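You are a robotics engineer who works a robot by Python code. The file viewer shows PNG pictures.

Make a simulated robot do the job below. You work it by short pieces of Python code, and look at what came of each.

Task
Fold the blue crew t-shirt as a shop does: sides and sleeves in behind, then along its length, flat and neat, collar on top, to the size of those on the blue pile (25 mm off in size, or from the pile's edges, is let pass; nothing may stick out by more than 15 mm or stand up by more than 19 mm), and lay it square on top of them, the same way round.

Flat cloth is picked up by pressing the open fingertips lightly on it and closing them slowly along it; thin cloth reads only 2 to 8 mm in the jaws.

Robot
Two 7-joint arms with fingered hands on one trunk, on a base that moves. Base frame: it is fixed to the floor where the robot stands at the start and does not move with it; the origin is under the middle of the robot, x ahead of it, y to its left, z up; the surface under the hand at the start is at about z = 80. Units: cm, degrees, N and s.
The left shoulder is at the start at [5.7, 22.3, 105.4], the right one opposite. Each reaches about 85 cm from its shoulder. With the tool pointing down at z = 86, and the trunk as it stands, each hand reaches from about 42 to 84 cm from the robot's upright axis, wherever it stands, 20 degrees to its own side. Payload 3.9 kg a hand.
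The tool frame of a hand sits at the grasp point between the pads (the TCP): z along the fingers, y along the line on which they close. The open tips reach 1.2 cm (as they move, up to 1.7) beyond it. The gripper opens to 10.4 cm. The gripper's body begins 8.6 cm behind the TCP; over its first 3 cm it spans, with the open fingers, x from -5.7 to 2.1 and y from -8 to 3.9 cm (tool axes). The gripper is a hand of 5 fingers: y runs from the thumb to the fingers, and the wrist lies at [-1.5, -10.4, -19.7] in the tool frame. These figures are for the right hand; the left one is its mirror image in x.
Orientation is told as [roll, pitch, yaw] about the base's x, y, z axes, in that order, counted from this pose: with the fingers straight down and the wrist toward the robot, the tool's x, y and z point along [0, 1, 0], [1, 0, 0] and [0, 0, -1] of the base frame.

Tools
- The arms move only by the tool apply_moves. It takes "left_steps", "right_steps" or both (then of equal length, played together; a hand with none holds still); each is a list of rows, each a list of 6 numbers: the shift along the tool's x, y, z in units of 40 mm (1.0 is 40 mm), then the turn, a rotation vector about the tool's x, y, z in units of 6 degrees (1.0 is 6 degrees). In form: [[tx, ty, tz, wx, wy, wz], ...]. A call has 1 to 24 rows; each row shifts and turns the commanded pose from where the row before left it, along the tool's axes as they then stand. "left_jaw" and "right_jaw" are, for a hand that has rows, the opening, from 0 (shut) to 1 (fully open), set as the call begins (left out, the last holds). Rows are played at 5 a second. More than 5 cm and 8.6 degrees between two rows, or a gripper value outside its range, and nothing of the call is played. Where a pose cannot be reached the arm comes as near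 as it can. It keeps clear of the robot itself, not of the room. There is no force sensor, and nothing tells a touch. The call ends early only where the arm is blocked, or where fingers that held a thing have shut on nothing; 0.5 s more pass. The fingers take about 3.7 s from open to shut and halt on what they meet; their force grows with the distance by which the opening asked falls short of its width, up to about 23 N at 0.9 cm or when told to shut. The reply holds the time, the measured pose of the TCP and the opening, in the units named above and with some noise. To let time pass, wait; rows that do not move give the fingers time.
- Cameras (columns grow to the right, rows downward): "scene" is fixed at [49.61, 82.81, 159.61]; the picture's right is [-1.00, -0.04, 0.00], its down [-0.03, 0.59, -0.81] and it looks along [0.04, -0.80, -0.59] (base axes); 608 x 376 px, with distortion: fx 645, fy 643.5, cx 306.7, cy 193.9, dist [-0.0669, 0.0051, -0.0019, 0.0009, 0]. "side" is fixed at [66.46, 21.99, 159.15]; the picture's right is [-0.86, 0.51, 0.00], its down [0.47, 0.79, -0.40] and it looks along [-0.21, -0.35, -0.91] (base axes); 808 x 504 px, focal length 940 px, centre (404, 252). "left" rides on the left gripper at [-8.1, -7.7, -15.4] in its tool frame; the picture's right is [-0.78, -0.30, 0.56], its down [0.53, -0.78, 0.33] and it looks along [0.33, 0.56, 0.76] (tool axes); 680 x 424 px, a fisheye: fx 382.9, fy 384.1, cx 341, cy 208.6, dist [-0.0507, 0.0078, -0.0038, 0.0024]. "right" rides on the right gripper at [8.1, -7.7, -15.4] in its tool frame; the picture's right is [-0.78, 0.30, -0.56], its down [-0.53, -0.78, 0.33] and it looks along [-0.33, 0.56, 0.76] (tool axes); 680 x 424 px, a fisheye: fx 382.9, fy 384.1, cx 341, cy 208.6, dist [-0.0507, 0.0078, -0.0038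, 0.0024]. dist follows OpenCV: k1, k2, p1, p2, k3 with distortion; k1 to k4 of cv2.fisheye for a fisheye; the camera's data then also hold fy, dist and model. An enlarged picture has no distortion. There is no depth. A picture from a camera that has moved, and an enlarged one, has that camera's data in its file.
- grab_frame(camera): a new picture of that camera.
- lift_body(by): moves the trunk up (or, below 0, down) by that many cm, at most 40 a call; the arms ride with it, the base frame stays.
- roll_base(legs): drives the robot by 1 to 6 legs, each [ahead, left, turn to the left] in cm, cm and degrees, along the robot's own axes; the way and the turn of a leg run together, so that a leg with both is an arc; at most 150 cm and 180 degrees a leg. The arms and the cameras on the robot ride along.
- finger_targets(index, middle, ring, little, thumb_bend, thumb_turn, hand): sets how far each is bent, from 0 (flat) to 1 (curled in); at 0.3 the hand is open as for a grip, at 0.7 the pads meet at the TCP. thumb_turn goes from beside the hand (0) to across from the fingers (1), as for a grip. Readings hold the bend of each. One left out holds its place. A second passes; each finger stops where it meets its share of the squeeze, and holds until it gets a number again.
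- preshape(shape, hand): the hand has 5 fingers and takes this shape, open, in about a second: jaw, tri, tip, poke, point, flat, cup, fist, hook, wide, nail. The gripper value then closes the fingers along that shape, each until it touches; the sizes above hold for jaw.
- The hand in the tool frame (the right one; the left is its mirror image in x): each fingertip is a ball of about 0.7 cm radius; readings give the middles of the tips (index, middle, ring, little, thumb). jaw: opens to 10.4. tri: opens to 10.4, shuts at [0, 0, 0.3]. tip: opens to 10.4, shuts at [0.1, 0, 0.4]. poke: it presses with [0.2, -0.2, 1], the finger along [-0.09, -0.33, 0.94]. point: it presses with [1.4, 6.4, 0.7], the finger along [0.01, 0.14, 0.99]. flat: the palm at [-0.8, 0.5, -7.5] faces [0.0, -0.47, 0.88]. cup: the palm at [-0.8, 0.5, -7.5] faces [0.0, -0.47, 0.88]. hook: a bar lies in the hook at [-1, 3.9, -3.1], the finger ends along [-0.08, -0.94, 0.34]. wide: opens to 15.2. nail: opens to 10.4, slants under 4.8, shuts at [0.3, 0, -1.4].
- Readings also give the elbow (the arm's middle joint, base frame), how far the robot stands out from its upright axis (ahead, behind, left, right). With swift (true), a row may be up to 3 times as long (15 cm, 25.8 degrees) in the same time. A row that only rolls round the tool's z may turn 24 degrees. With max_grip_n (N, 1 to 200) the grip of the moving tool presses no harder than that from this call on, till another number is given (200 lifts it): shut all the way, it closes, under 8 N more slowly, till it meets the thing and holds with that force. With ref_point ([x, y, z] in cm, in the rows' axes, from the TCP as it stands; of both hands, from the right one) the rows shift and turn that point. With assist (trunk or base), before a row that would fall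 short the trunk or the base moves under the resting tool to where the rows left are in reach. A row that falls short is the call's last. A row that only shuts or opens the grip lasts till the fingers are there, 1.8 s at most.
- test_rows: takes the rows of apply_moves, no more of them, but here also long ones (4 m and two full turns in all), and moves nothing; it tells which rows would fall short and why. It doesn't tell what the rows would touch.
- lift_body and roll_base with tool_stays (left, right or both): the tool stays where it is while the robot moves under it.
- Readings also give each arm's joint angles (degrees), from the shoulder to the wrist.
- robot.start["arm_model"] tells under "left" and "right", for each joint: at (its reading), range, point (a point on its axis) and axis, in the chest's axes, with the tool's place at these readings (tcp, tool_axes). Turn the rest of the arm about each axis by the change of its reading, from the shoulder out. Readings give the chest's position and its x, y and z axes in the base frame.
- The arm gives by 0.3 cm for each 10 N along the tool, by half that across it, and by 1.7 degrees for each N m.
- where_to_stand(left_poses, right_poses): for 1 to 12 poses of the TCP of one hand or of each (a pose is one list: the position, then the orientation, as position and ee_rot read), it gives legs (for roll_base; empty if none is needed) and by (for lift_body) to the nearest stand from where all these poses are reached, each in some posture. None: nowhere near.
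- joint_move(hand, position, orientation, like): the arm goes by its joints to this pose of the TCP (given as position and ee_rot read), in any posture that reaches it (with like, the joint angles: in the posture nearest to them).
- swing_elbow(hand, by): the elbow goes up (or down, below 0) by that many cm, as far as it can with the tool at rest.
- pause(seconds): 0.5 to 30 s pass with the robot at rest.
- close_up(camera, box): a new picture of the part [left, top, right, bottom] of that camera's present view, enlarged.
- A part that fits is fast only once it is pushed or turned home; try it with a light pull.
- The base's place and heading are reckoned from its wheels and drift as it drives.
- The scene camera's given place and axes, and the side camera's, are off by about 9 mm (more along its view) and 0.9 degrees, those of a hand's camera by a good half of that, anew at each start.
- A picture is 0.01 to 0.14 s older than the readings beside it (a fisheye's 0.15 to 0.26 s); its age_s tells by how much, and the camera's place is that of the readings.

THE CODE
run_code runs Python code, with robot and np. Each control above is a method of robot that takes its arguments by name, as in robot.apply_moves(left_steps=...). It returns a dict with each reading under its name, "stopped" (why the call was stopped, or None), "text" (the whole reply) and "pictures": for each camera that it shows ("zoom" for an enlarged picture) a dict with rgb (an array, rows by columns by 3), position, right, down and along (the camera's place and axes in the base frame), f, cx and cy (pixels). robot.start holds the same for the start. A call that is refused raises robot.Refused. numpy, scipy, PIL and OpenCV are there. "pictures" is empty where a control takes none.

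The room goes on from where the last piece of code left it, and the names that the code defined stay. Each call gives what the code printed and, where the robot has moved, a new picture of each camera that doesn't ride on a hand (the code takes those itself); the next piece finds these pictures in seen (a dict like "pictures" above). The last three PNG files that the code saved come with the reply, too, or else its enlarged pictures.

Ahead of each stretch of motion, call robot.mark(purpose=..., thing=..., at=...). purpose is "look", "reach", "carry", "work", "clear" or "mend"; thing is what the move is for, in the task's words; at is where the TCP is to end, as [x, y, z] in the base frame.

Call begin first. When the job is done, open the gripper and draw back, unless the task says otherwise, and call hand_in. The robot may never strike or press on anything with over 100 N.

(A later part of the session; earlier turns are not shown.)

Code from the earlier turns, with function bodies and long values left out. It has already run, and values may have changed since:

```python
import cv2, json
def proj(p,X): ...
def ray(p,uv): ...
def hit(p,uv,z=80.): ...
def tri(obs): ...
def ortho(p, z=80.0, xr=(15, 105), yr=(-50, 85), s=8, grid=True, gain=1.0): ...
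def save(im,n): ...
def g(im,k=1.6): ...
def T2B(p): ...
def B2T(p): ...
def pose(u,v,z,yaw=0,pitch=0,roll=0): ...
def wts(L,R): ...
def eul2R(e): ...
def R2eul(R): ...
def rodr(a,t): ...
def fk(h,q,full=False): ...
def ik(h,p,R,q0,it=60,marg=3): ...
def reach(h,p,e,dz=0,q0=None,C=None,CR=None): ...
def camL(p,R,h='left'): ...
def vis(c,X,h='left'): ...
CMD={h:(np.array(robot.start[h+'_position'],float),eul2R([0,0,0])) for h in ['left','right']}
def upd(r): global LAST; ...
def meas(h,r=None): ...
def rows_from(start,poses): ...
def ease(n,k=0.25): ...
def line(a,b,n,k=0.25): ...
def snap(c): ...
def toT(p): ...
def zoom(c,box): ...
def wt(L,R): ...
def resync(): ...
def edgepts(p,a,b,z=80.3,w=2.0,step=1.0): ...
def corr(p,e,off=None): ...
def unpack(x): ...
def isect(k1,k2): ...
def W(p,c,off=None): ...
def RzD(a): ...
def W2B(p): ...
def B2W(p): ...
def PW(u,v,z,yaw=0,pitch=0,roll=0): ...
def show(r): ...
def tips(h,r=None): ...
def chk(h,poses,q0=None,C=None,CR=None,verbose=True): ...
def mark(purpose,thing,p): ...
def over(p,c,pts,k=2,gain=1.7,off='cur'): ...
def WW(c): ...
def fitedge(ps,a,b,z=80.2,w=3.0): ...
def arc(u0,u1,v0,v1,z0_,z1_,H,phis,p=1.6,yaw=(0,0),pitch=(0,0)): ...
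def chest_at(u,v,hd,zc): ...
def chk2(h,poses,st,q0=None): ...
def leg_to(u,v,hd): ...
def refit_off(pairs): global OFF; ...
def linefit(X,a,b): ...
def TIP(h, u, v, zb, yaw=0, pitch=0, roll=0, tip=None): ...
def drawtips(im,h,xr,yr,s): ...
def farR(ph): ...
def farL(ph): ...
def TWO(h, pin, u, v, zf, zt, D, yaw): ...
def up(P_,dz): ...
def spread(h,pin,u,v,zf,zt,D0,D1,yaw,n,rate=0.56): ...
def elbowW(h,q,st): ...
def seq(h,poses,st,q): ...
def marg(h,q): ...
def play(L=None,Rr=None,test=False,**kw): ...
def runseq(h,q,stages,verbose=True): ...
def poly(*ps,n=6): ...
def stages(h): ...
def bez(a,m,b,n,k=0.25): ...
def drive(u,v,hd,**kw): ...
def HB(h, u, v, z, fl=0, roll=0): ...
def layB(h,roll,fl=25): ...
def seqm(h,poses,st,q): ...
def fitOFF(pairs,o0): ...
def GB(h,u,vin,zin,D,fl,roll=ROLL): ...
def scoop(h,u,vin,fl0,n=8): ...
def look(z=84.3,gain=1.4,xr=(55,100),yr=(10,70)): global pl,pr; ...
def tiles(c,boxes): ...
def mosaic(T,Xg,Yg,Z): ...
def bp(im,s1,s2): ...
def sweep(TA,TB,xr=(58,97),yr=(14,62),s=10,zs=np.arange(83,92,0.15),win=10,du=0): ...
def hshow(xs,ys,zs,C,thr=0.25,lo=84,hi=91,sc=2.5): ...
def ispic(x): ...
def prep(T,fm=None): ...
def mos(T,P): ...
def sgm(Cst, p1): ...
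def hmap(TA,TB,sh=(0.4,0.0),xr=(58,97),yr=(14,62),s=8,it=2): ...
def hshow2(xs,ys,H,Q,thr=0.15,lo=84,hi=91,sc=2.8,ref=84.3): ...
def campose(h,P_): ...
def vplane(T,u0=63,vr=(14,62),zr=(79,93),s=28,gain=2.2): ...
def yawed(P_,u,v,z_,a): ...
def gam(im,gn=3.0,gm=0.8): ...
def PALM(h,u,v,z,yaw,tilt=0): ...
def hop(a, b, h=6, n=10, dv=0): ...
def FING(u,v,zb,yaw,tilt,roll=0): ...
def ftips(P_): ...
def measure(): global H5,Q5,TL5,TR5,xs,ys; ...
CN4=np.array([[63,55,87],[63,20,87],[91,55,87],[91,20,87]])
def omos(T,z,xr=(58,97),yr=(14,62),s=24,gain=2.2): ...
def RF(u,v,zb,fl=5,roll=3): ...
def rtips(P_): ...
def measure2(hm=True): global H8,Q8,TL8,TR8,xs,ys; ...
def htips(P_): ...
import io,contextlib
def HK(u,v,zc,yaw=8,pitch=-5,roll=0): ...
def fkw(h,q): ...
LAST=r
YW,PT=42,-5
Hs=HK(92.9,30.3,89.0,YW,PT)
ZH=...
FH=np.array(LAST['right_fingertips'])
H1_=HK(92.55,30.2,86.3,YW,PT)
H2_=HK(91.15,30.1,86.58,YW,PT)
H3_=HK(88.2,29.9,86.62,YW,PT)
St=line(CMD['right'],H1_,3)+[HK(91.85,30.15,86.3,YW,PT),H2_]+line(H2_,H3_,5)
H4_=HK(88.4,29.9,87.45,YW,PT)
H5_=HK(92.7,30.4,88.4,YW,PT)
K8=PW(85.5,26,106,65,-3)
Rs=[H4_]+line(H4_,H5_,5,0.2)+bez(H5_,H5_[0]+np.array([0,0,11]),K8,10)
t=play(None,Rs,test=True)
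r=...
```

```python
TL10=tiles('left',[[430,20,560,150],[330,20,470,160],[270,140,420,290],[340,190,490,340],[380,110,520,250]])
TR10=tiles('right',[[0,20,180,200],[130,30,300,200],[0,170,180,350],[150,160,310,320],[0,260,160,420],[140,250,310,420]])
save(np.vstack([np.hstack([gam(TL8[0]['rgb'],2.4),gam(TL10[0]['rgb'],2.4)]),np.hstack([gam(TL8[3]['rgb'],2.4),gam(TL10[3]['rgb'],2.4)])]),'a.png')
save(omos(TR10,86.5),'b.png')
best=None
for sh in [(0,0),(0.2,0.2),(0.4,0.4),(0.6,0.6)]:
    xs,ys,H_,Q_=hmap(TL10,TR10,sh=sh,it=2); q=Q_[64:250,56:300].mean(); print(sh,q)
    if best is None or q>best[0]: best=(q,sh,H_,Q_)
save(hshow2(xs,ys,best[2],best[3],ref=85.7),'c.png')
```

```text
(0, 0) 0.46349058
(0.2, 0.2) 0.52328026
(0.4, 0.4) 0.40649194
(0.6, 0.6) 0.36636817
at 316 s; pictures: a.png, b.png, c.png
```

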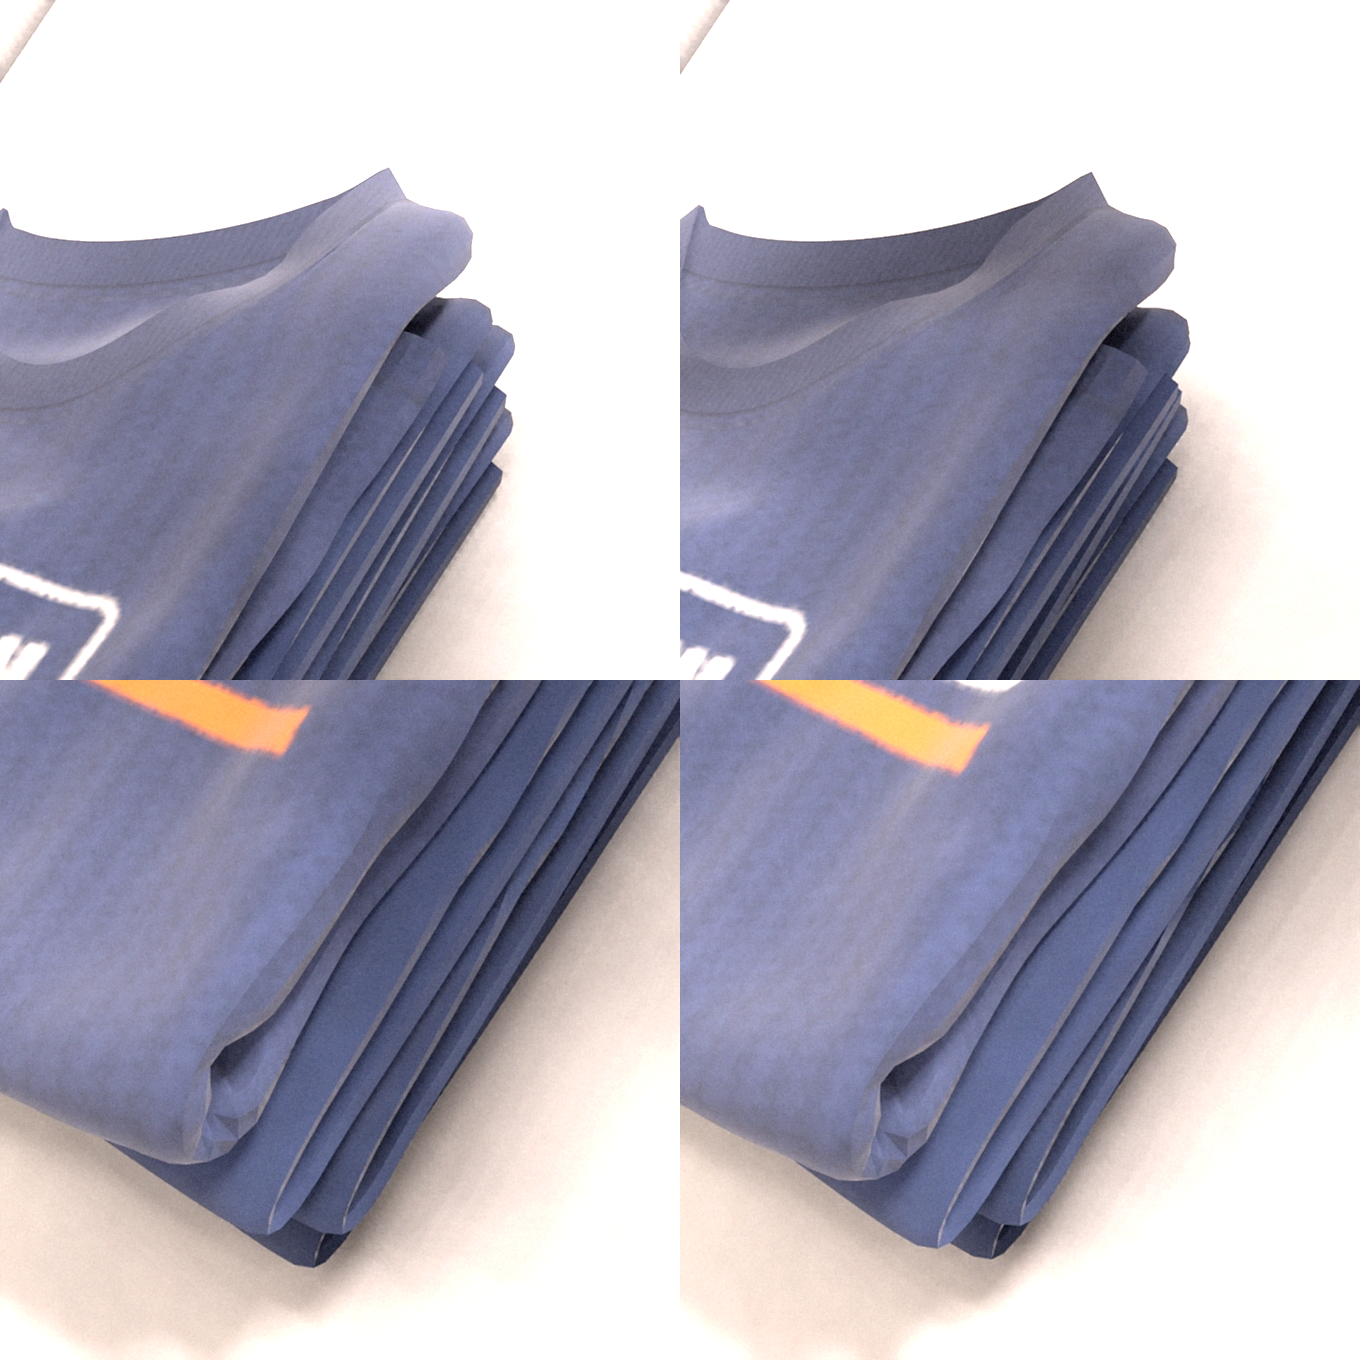

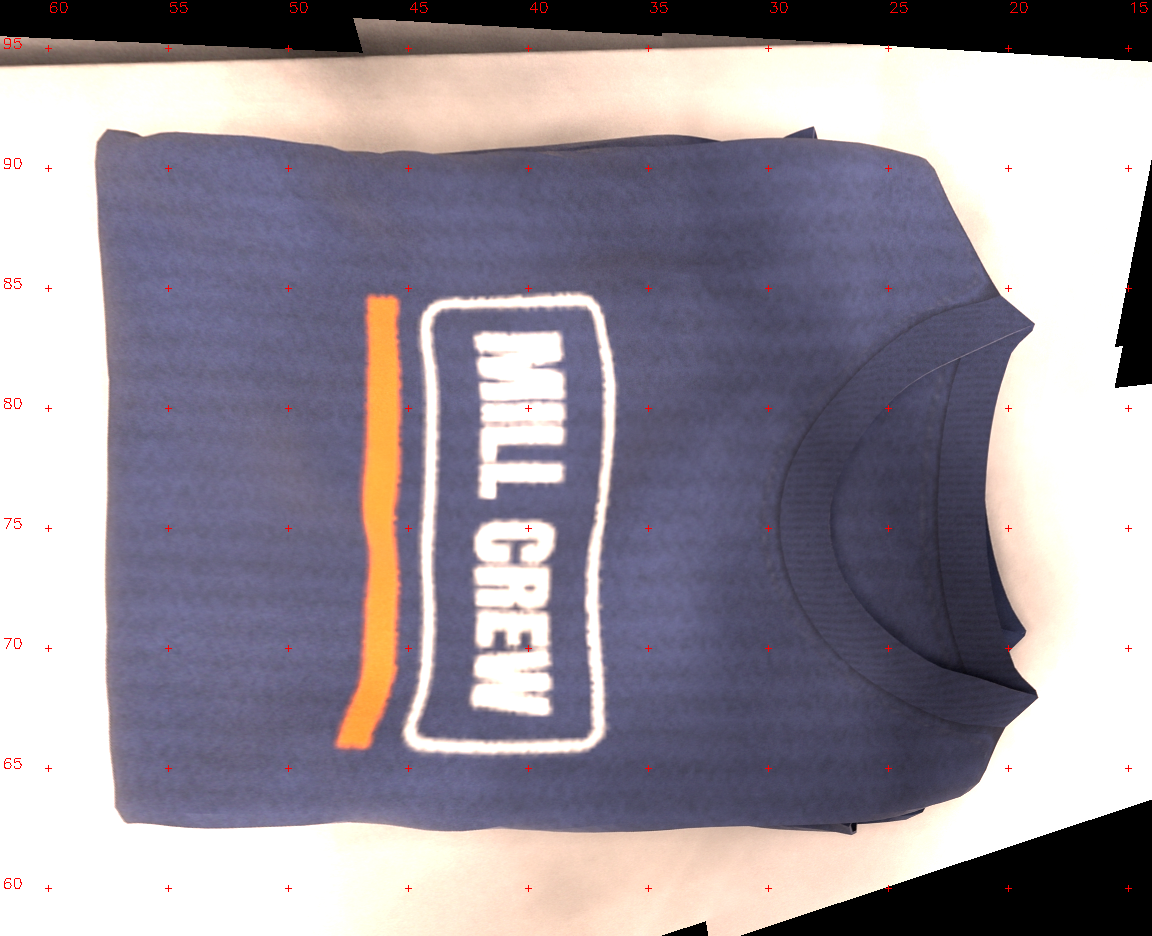

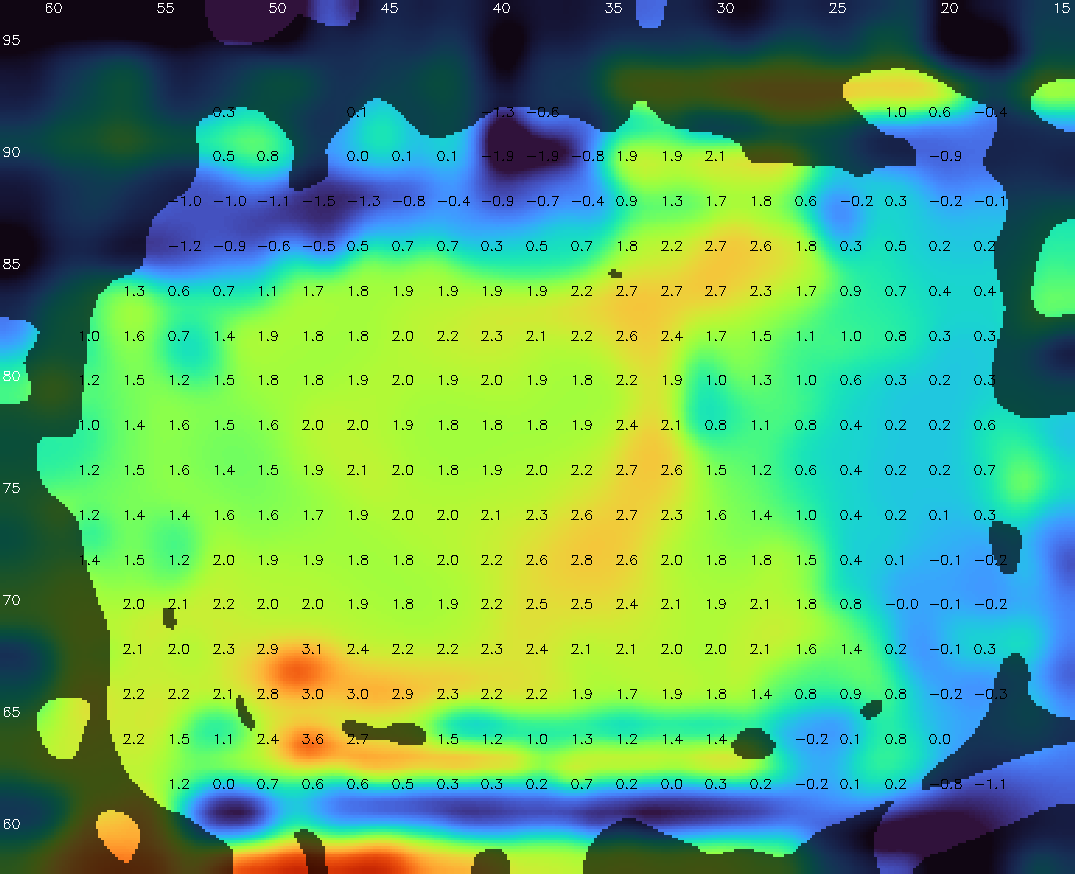

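```python
Rz=PW(66,22,110,62,-5); Lz=PALM('left',52,56,112,-32,18)
Rs=line(CMD['right'],Rz,10); Ls=line(CMD['left'],Lz,10)
t=play(Ls,Rs,test=True)
if 'every row' in t['text']:
    mark('clear','blue crew t-shirt',Rz[0])
    robot.preshape(shape='jaw',hand='right'); r=robot.preshape(shape='jaw',hand='left'); LAST=r
    r=play(Ls,Rs,left_jaw=1.0,right_jaw=1.0)
    pr=WW('right'); pl=WW('left'); print(pl['position'],pr['position'],proj(pl,CN4),proj(pr,CN4))
    save(np.vstack([cv2.resize(g(pl['rgb'],1.5),None,fx=1.6,fy=1.6),cv2.resize(g(pr['rgb'],1.5),None,fx=1.6,fy=1.6)]),'a.png')
```

```text
right hand would fall short: row 7, 8, 9, 10 (row 7: joint 6, 7 at its end (1 is at the shoulder); short by 0.5 cm and 0.0 degrees; another posture of the arm reaches the last pose; with assist the robot looks for a place from which the rows are in reach)
left fingertips at the last pose, as now bent (base frame): [[37.5, 67.4, 108.9], [38.8, 69.5, 108.3], [38.3, 71.9, 108.6], [36.4, 74.5, 109.5], [32.5, 65.5, 110.1]]
right fingertips at the last pose, as now bent (base frame): [[53.3, 53.7, 112.9], [54.8, 48.0, 111.3], [57.6, 53.4, 112.8], [59.6, 50.9, 114.0], [49.0, 49.6, 114.6]]
at 316 s; pictures: scene, side
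```

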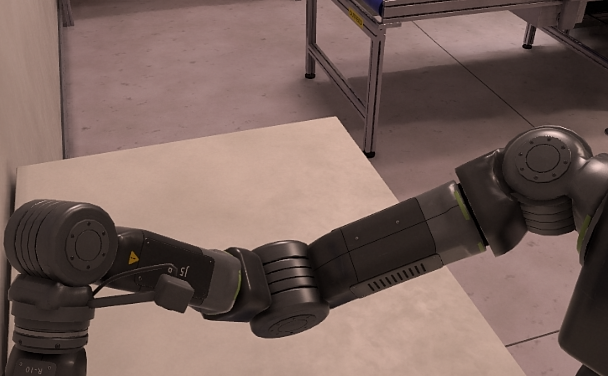

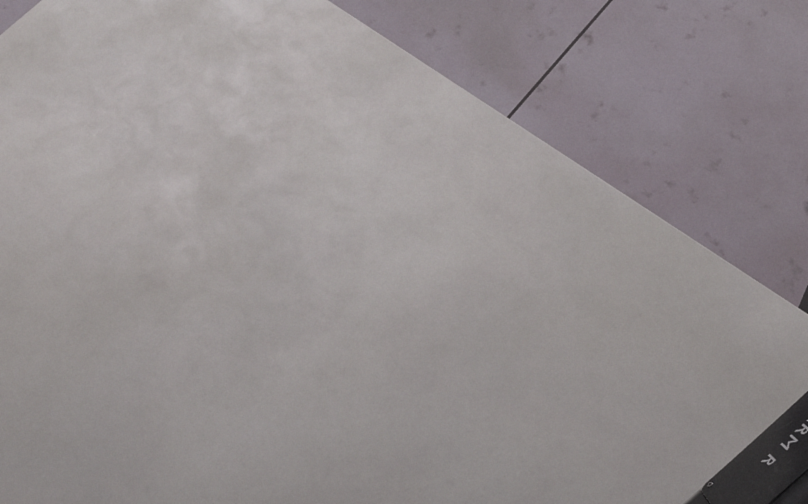

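```python
ok=None
for cand in [(68,20,108,70,-20),(70,18,107,75,-20),(72,16,107,70,-25),(74,18,107,80,-15)]:
    Rz=PW(*cand); Rs=line(CMD['right'],Rz,10)
    with contextlib.redirect_stdout(io.StringIO()): t=play(Ls,Rs,test=True)
    print(cand,t['text'][:60].split('\n')[0],campose('right',Rz))
    if 'every row' in t['text']: ok=cand; break
if ok:
    mark('clear','blue crew t-shirt',Rz[0])
    robot.preshape(shape='jaw',hand='right'); r=robot.preshape(shape='jaw',hand='left'); LAST=r
    r=play(Ls,Rs,left_jaw=1.0,right_jaw=1.0)
    pr=WW('right'); pl=WW('left'); print(pl['position'],pr['position'],proj(pl,CN4),proj(pr,CN4))
    save(np.vstack([cv2.resize(g(pl['rgb'],1.5),None,fx=1.6,fy=1.6),cv2.resize(g(pr['rgb'],1.5),None,fx=1.6,fy=1.6)]),'a.png')
```

```text
(68, 20, 108, 70, -20) every row is in reach (array([ 56.11,  11.02, 119.84]), array([ 0.58,  0.63, -0.52]))
t 321.2 stopped None
left W [ 52.26  54.89 104.53] rot [ -0.2 -10.  -32. ] open 10.32 err [-0.01  0.    0.  ] q [113.0, 55.5, -108.5, 130.0, 80.3, -37.4, 25.8]
right W [ 68.    20.   107.92] rot [ -0.2 -19.9  70. ] open 10.07 err [ 0.   -0.   -0.08] q [22.0, 40.2, 25.5, 123.5, -95.5, 98.6, 163.2]
base W [20.75 31.93] 24.5 chest [ 18.71  30.92 119.42] 1.5
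[ 39.1   53.35 118.4 ] [ 55.93  11.18 119.85] [[379.36 289.75]
 [523.49  46.98]
 [263.02 204.6 ]
 [381.69  40.38]] [[176.98 116.17]
 [145.82 372.34]
 [331.01 180.27]
 [377.48 387.29]]
at 321 s; pictures: scene, side, a.png
```

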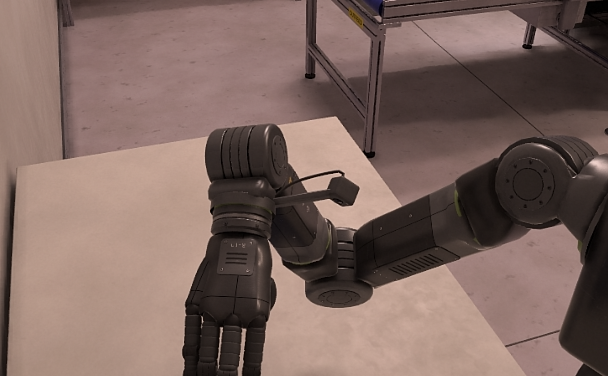

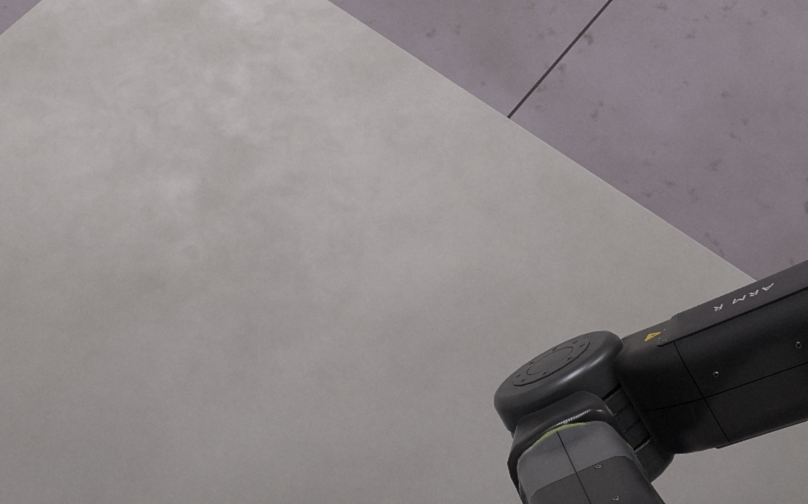

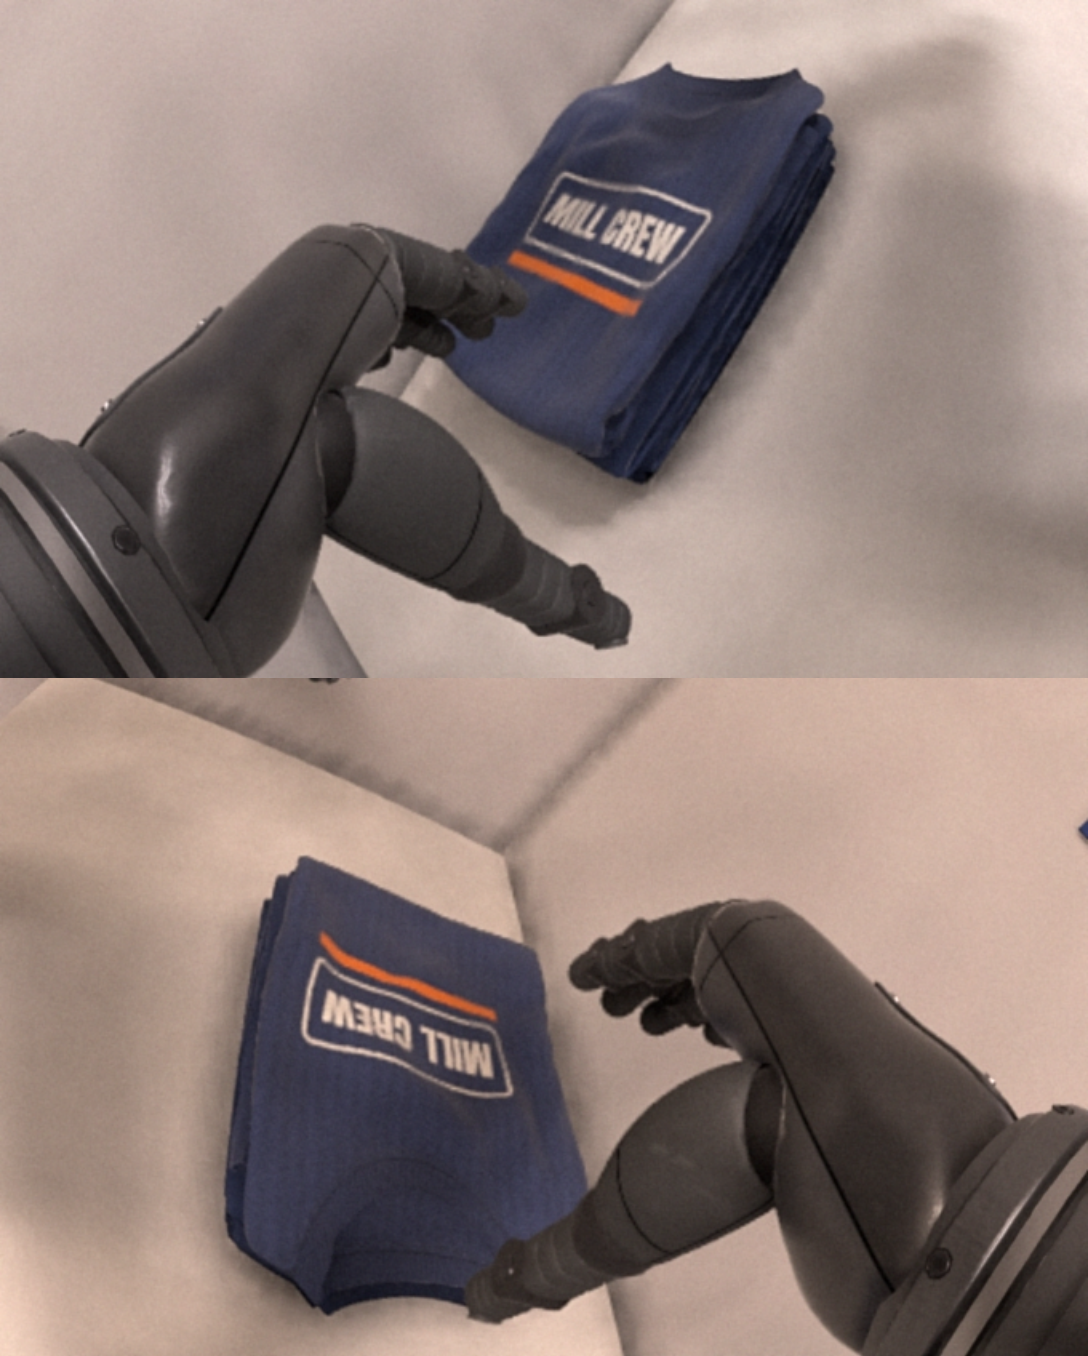

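```python
TR11=tiles('right',[[150,100,290,240],[230,130,370,270],[130,210,280,360],[240,210,390,360],[140,290,270,420]])
best=None
for sh in [(0,0),(0.15,-0.1),(-0.15,0.1),(0.3,-0.2),(-0.3,0.2)]:
    xs,ys,H_,Q_=hmap(TR11,TR10,sh=sh,it=2); q=Q_[64:250,56:300].mean(); print(sh,q)
    if best is None or q>best[0]: best=(q,sh,H_,Q_)
save(hshow2(xs,ys,best[2],best[3],ref=85.7),'b.png')
Hh=best[2][int((97-90)*8):int((97-65)*8),int((62-55)*8):int((62-24)*8)]-85.7
print(np.percentile(Hh,[5,50,95,99,100]))
save(omos(TR11,86.5),'a.png')
```

```text
(0, 0) 0.62131333
(0.15, -0.1) 0.54052806
(-0.15, 0.1) 0.6518632
(0.3, -0.2) 0.46084428
(-0.3, 0.2) 0.5484864
[1.42 2.43 3.57 3.87 4.03]
at 321 s; pictures: b.png, a.png
```

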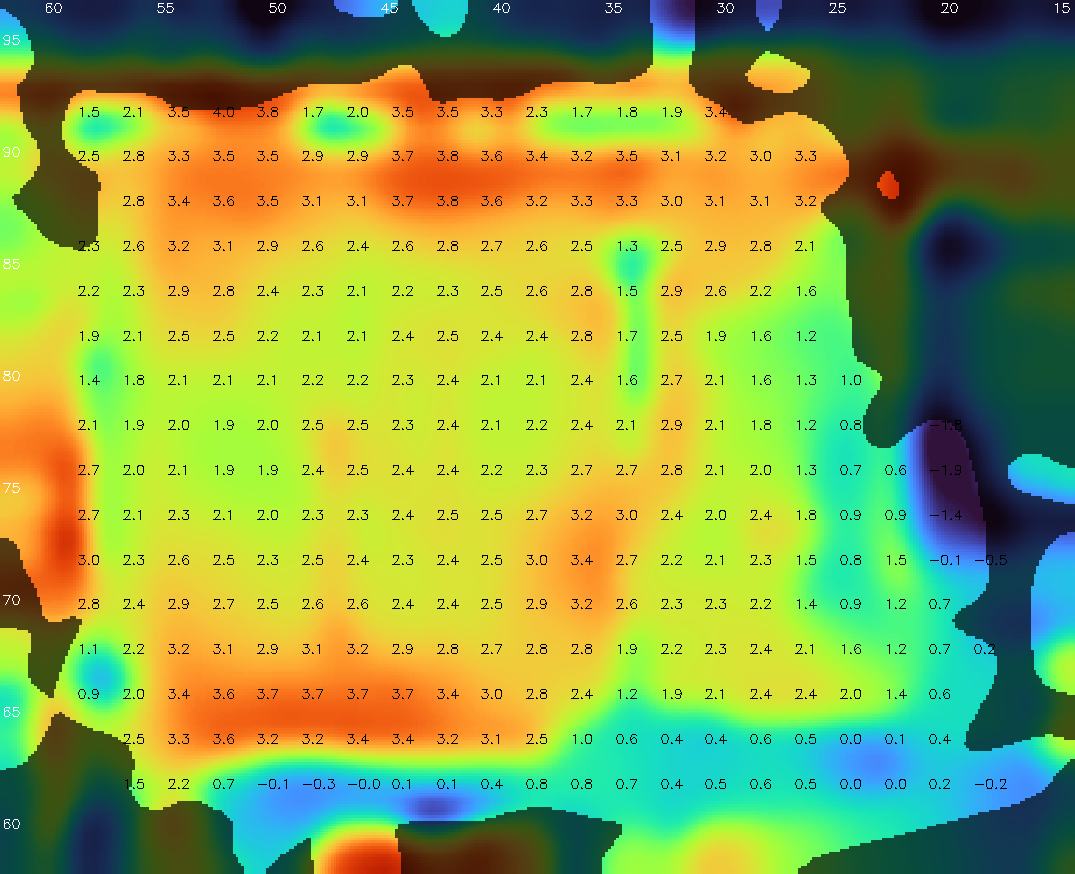

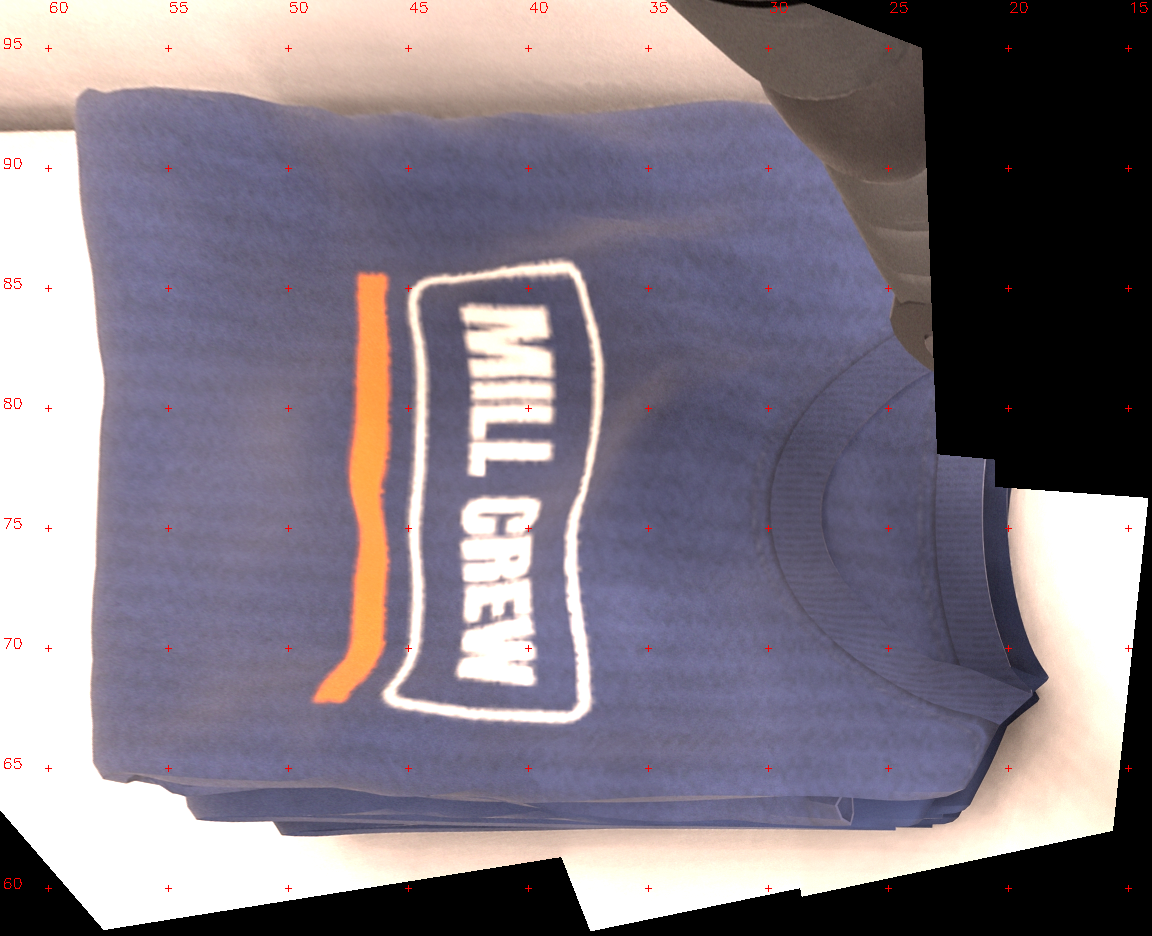

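Request:
hand_in()

```text
Handed in.
```

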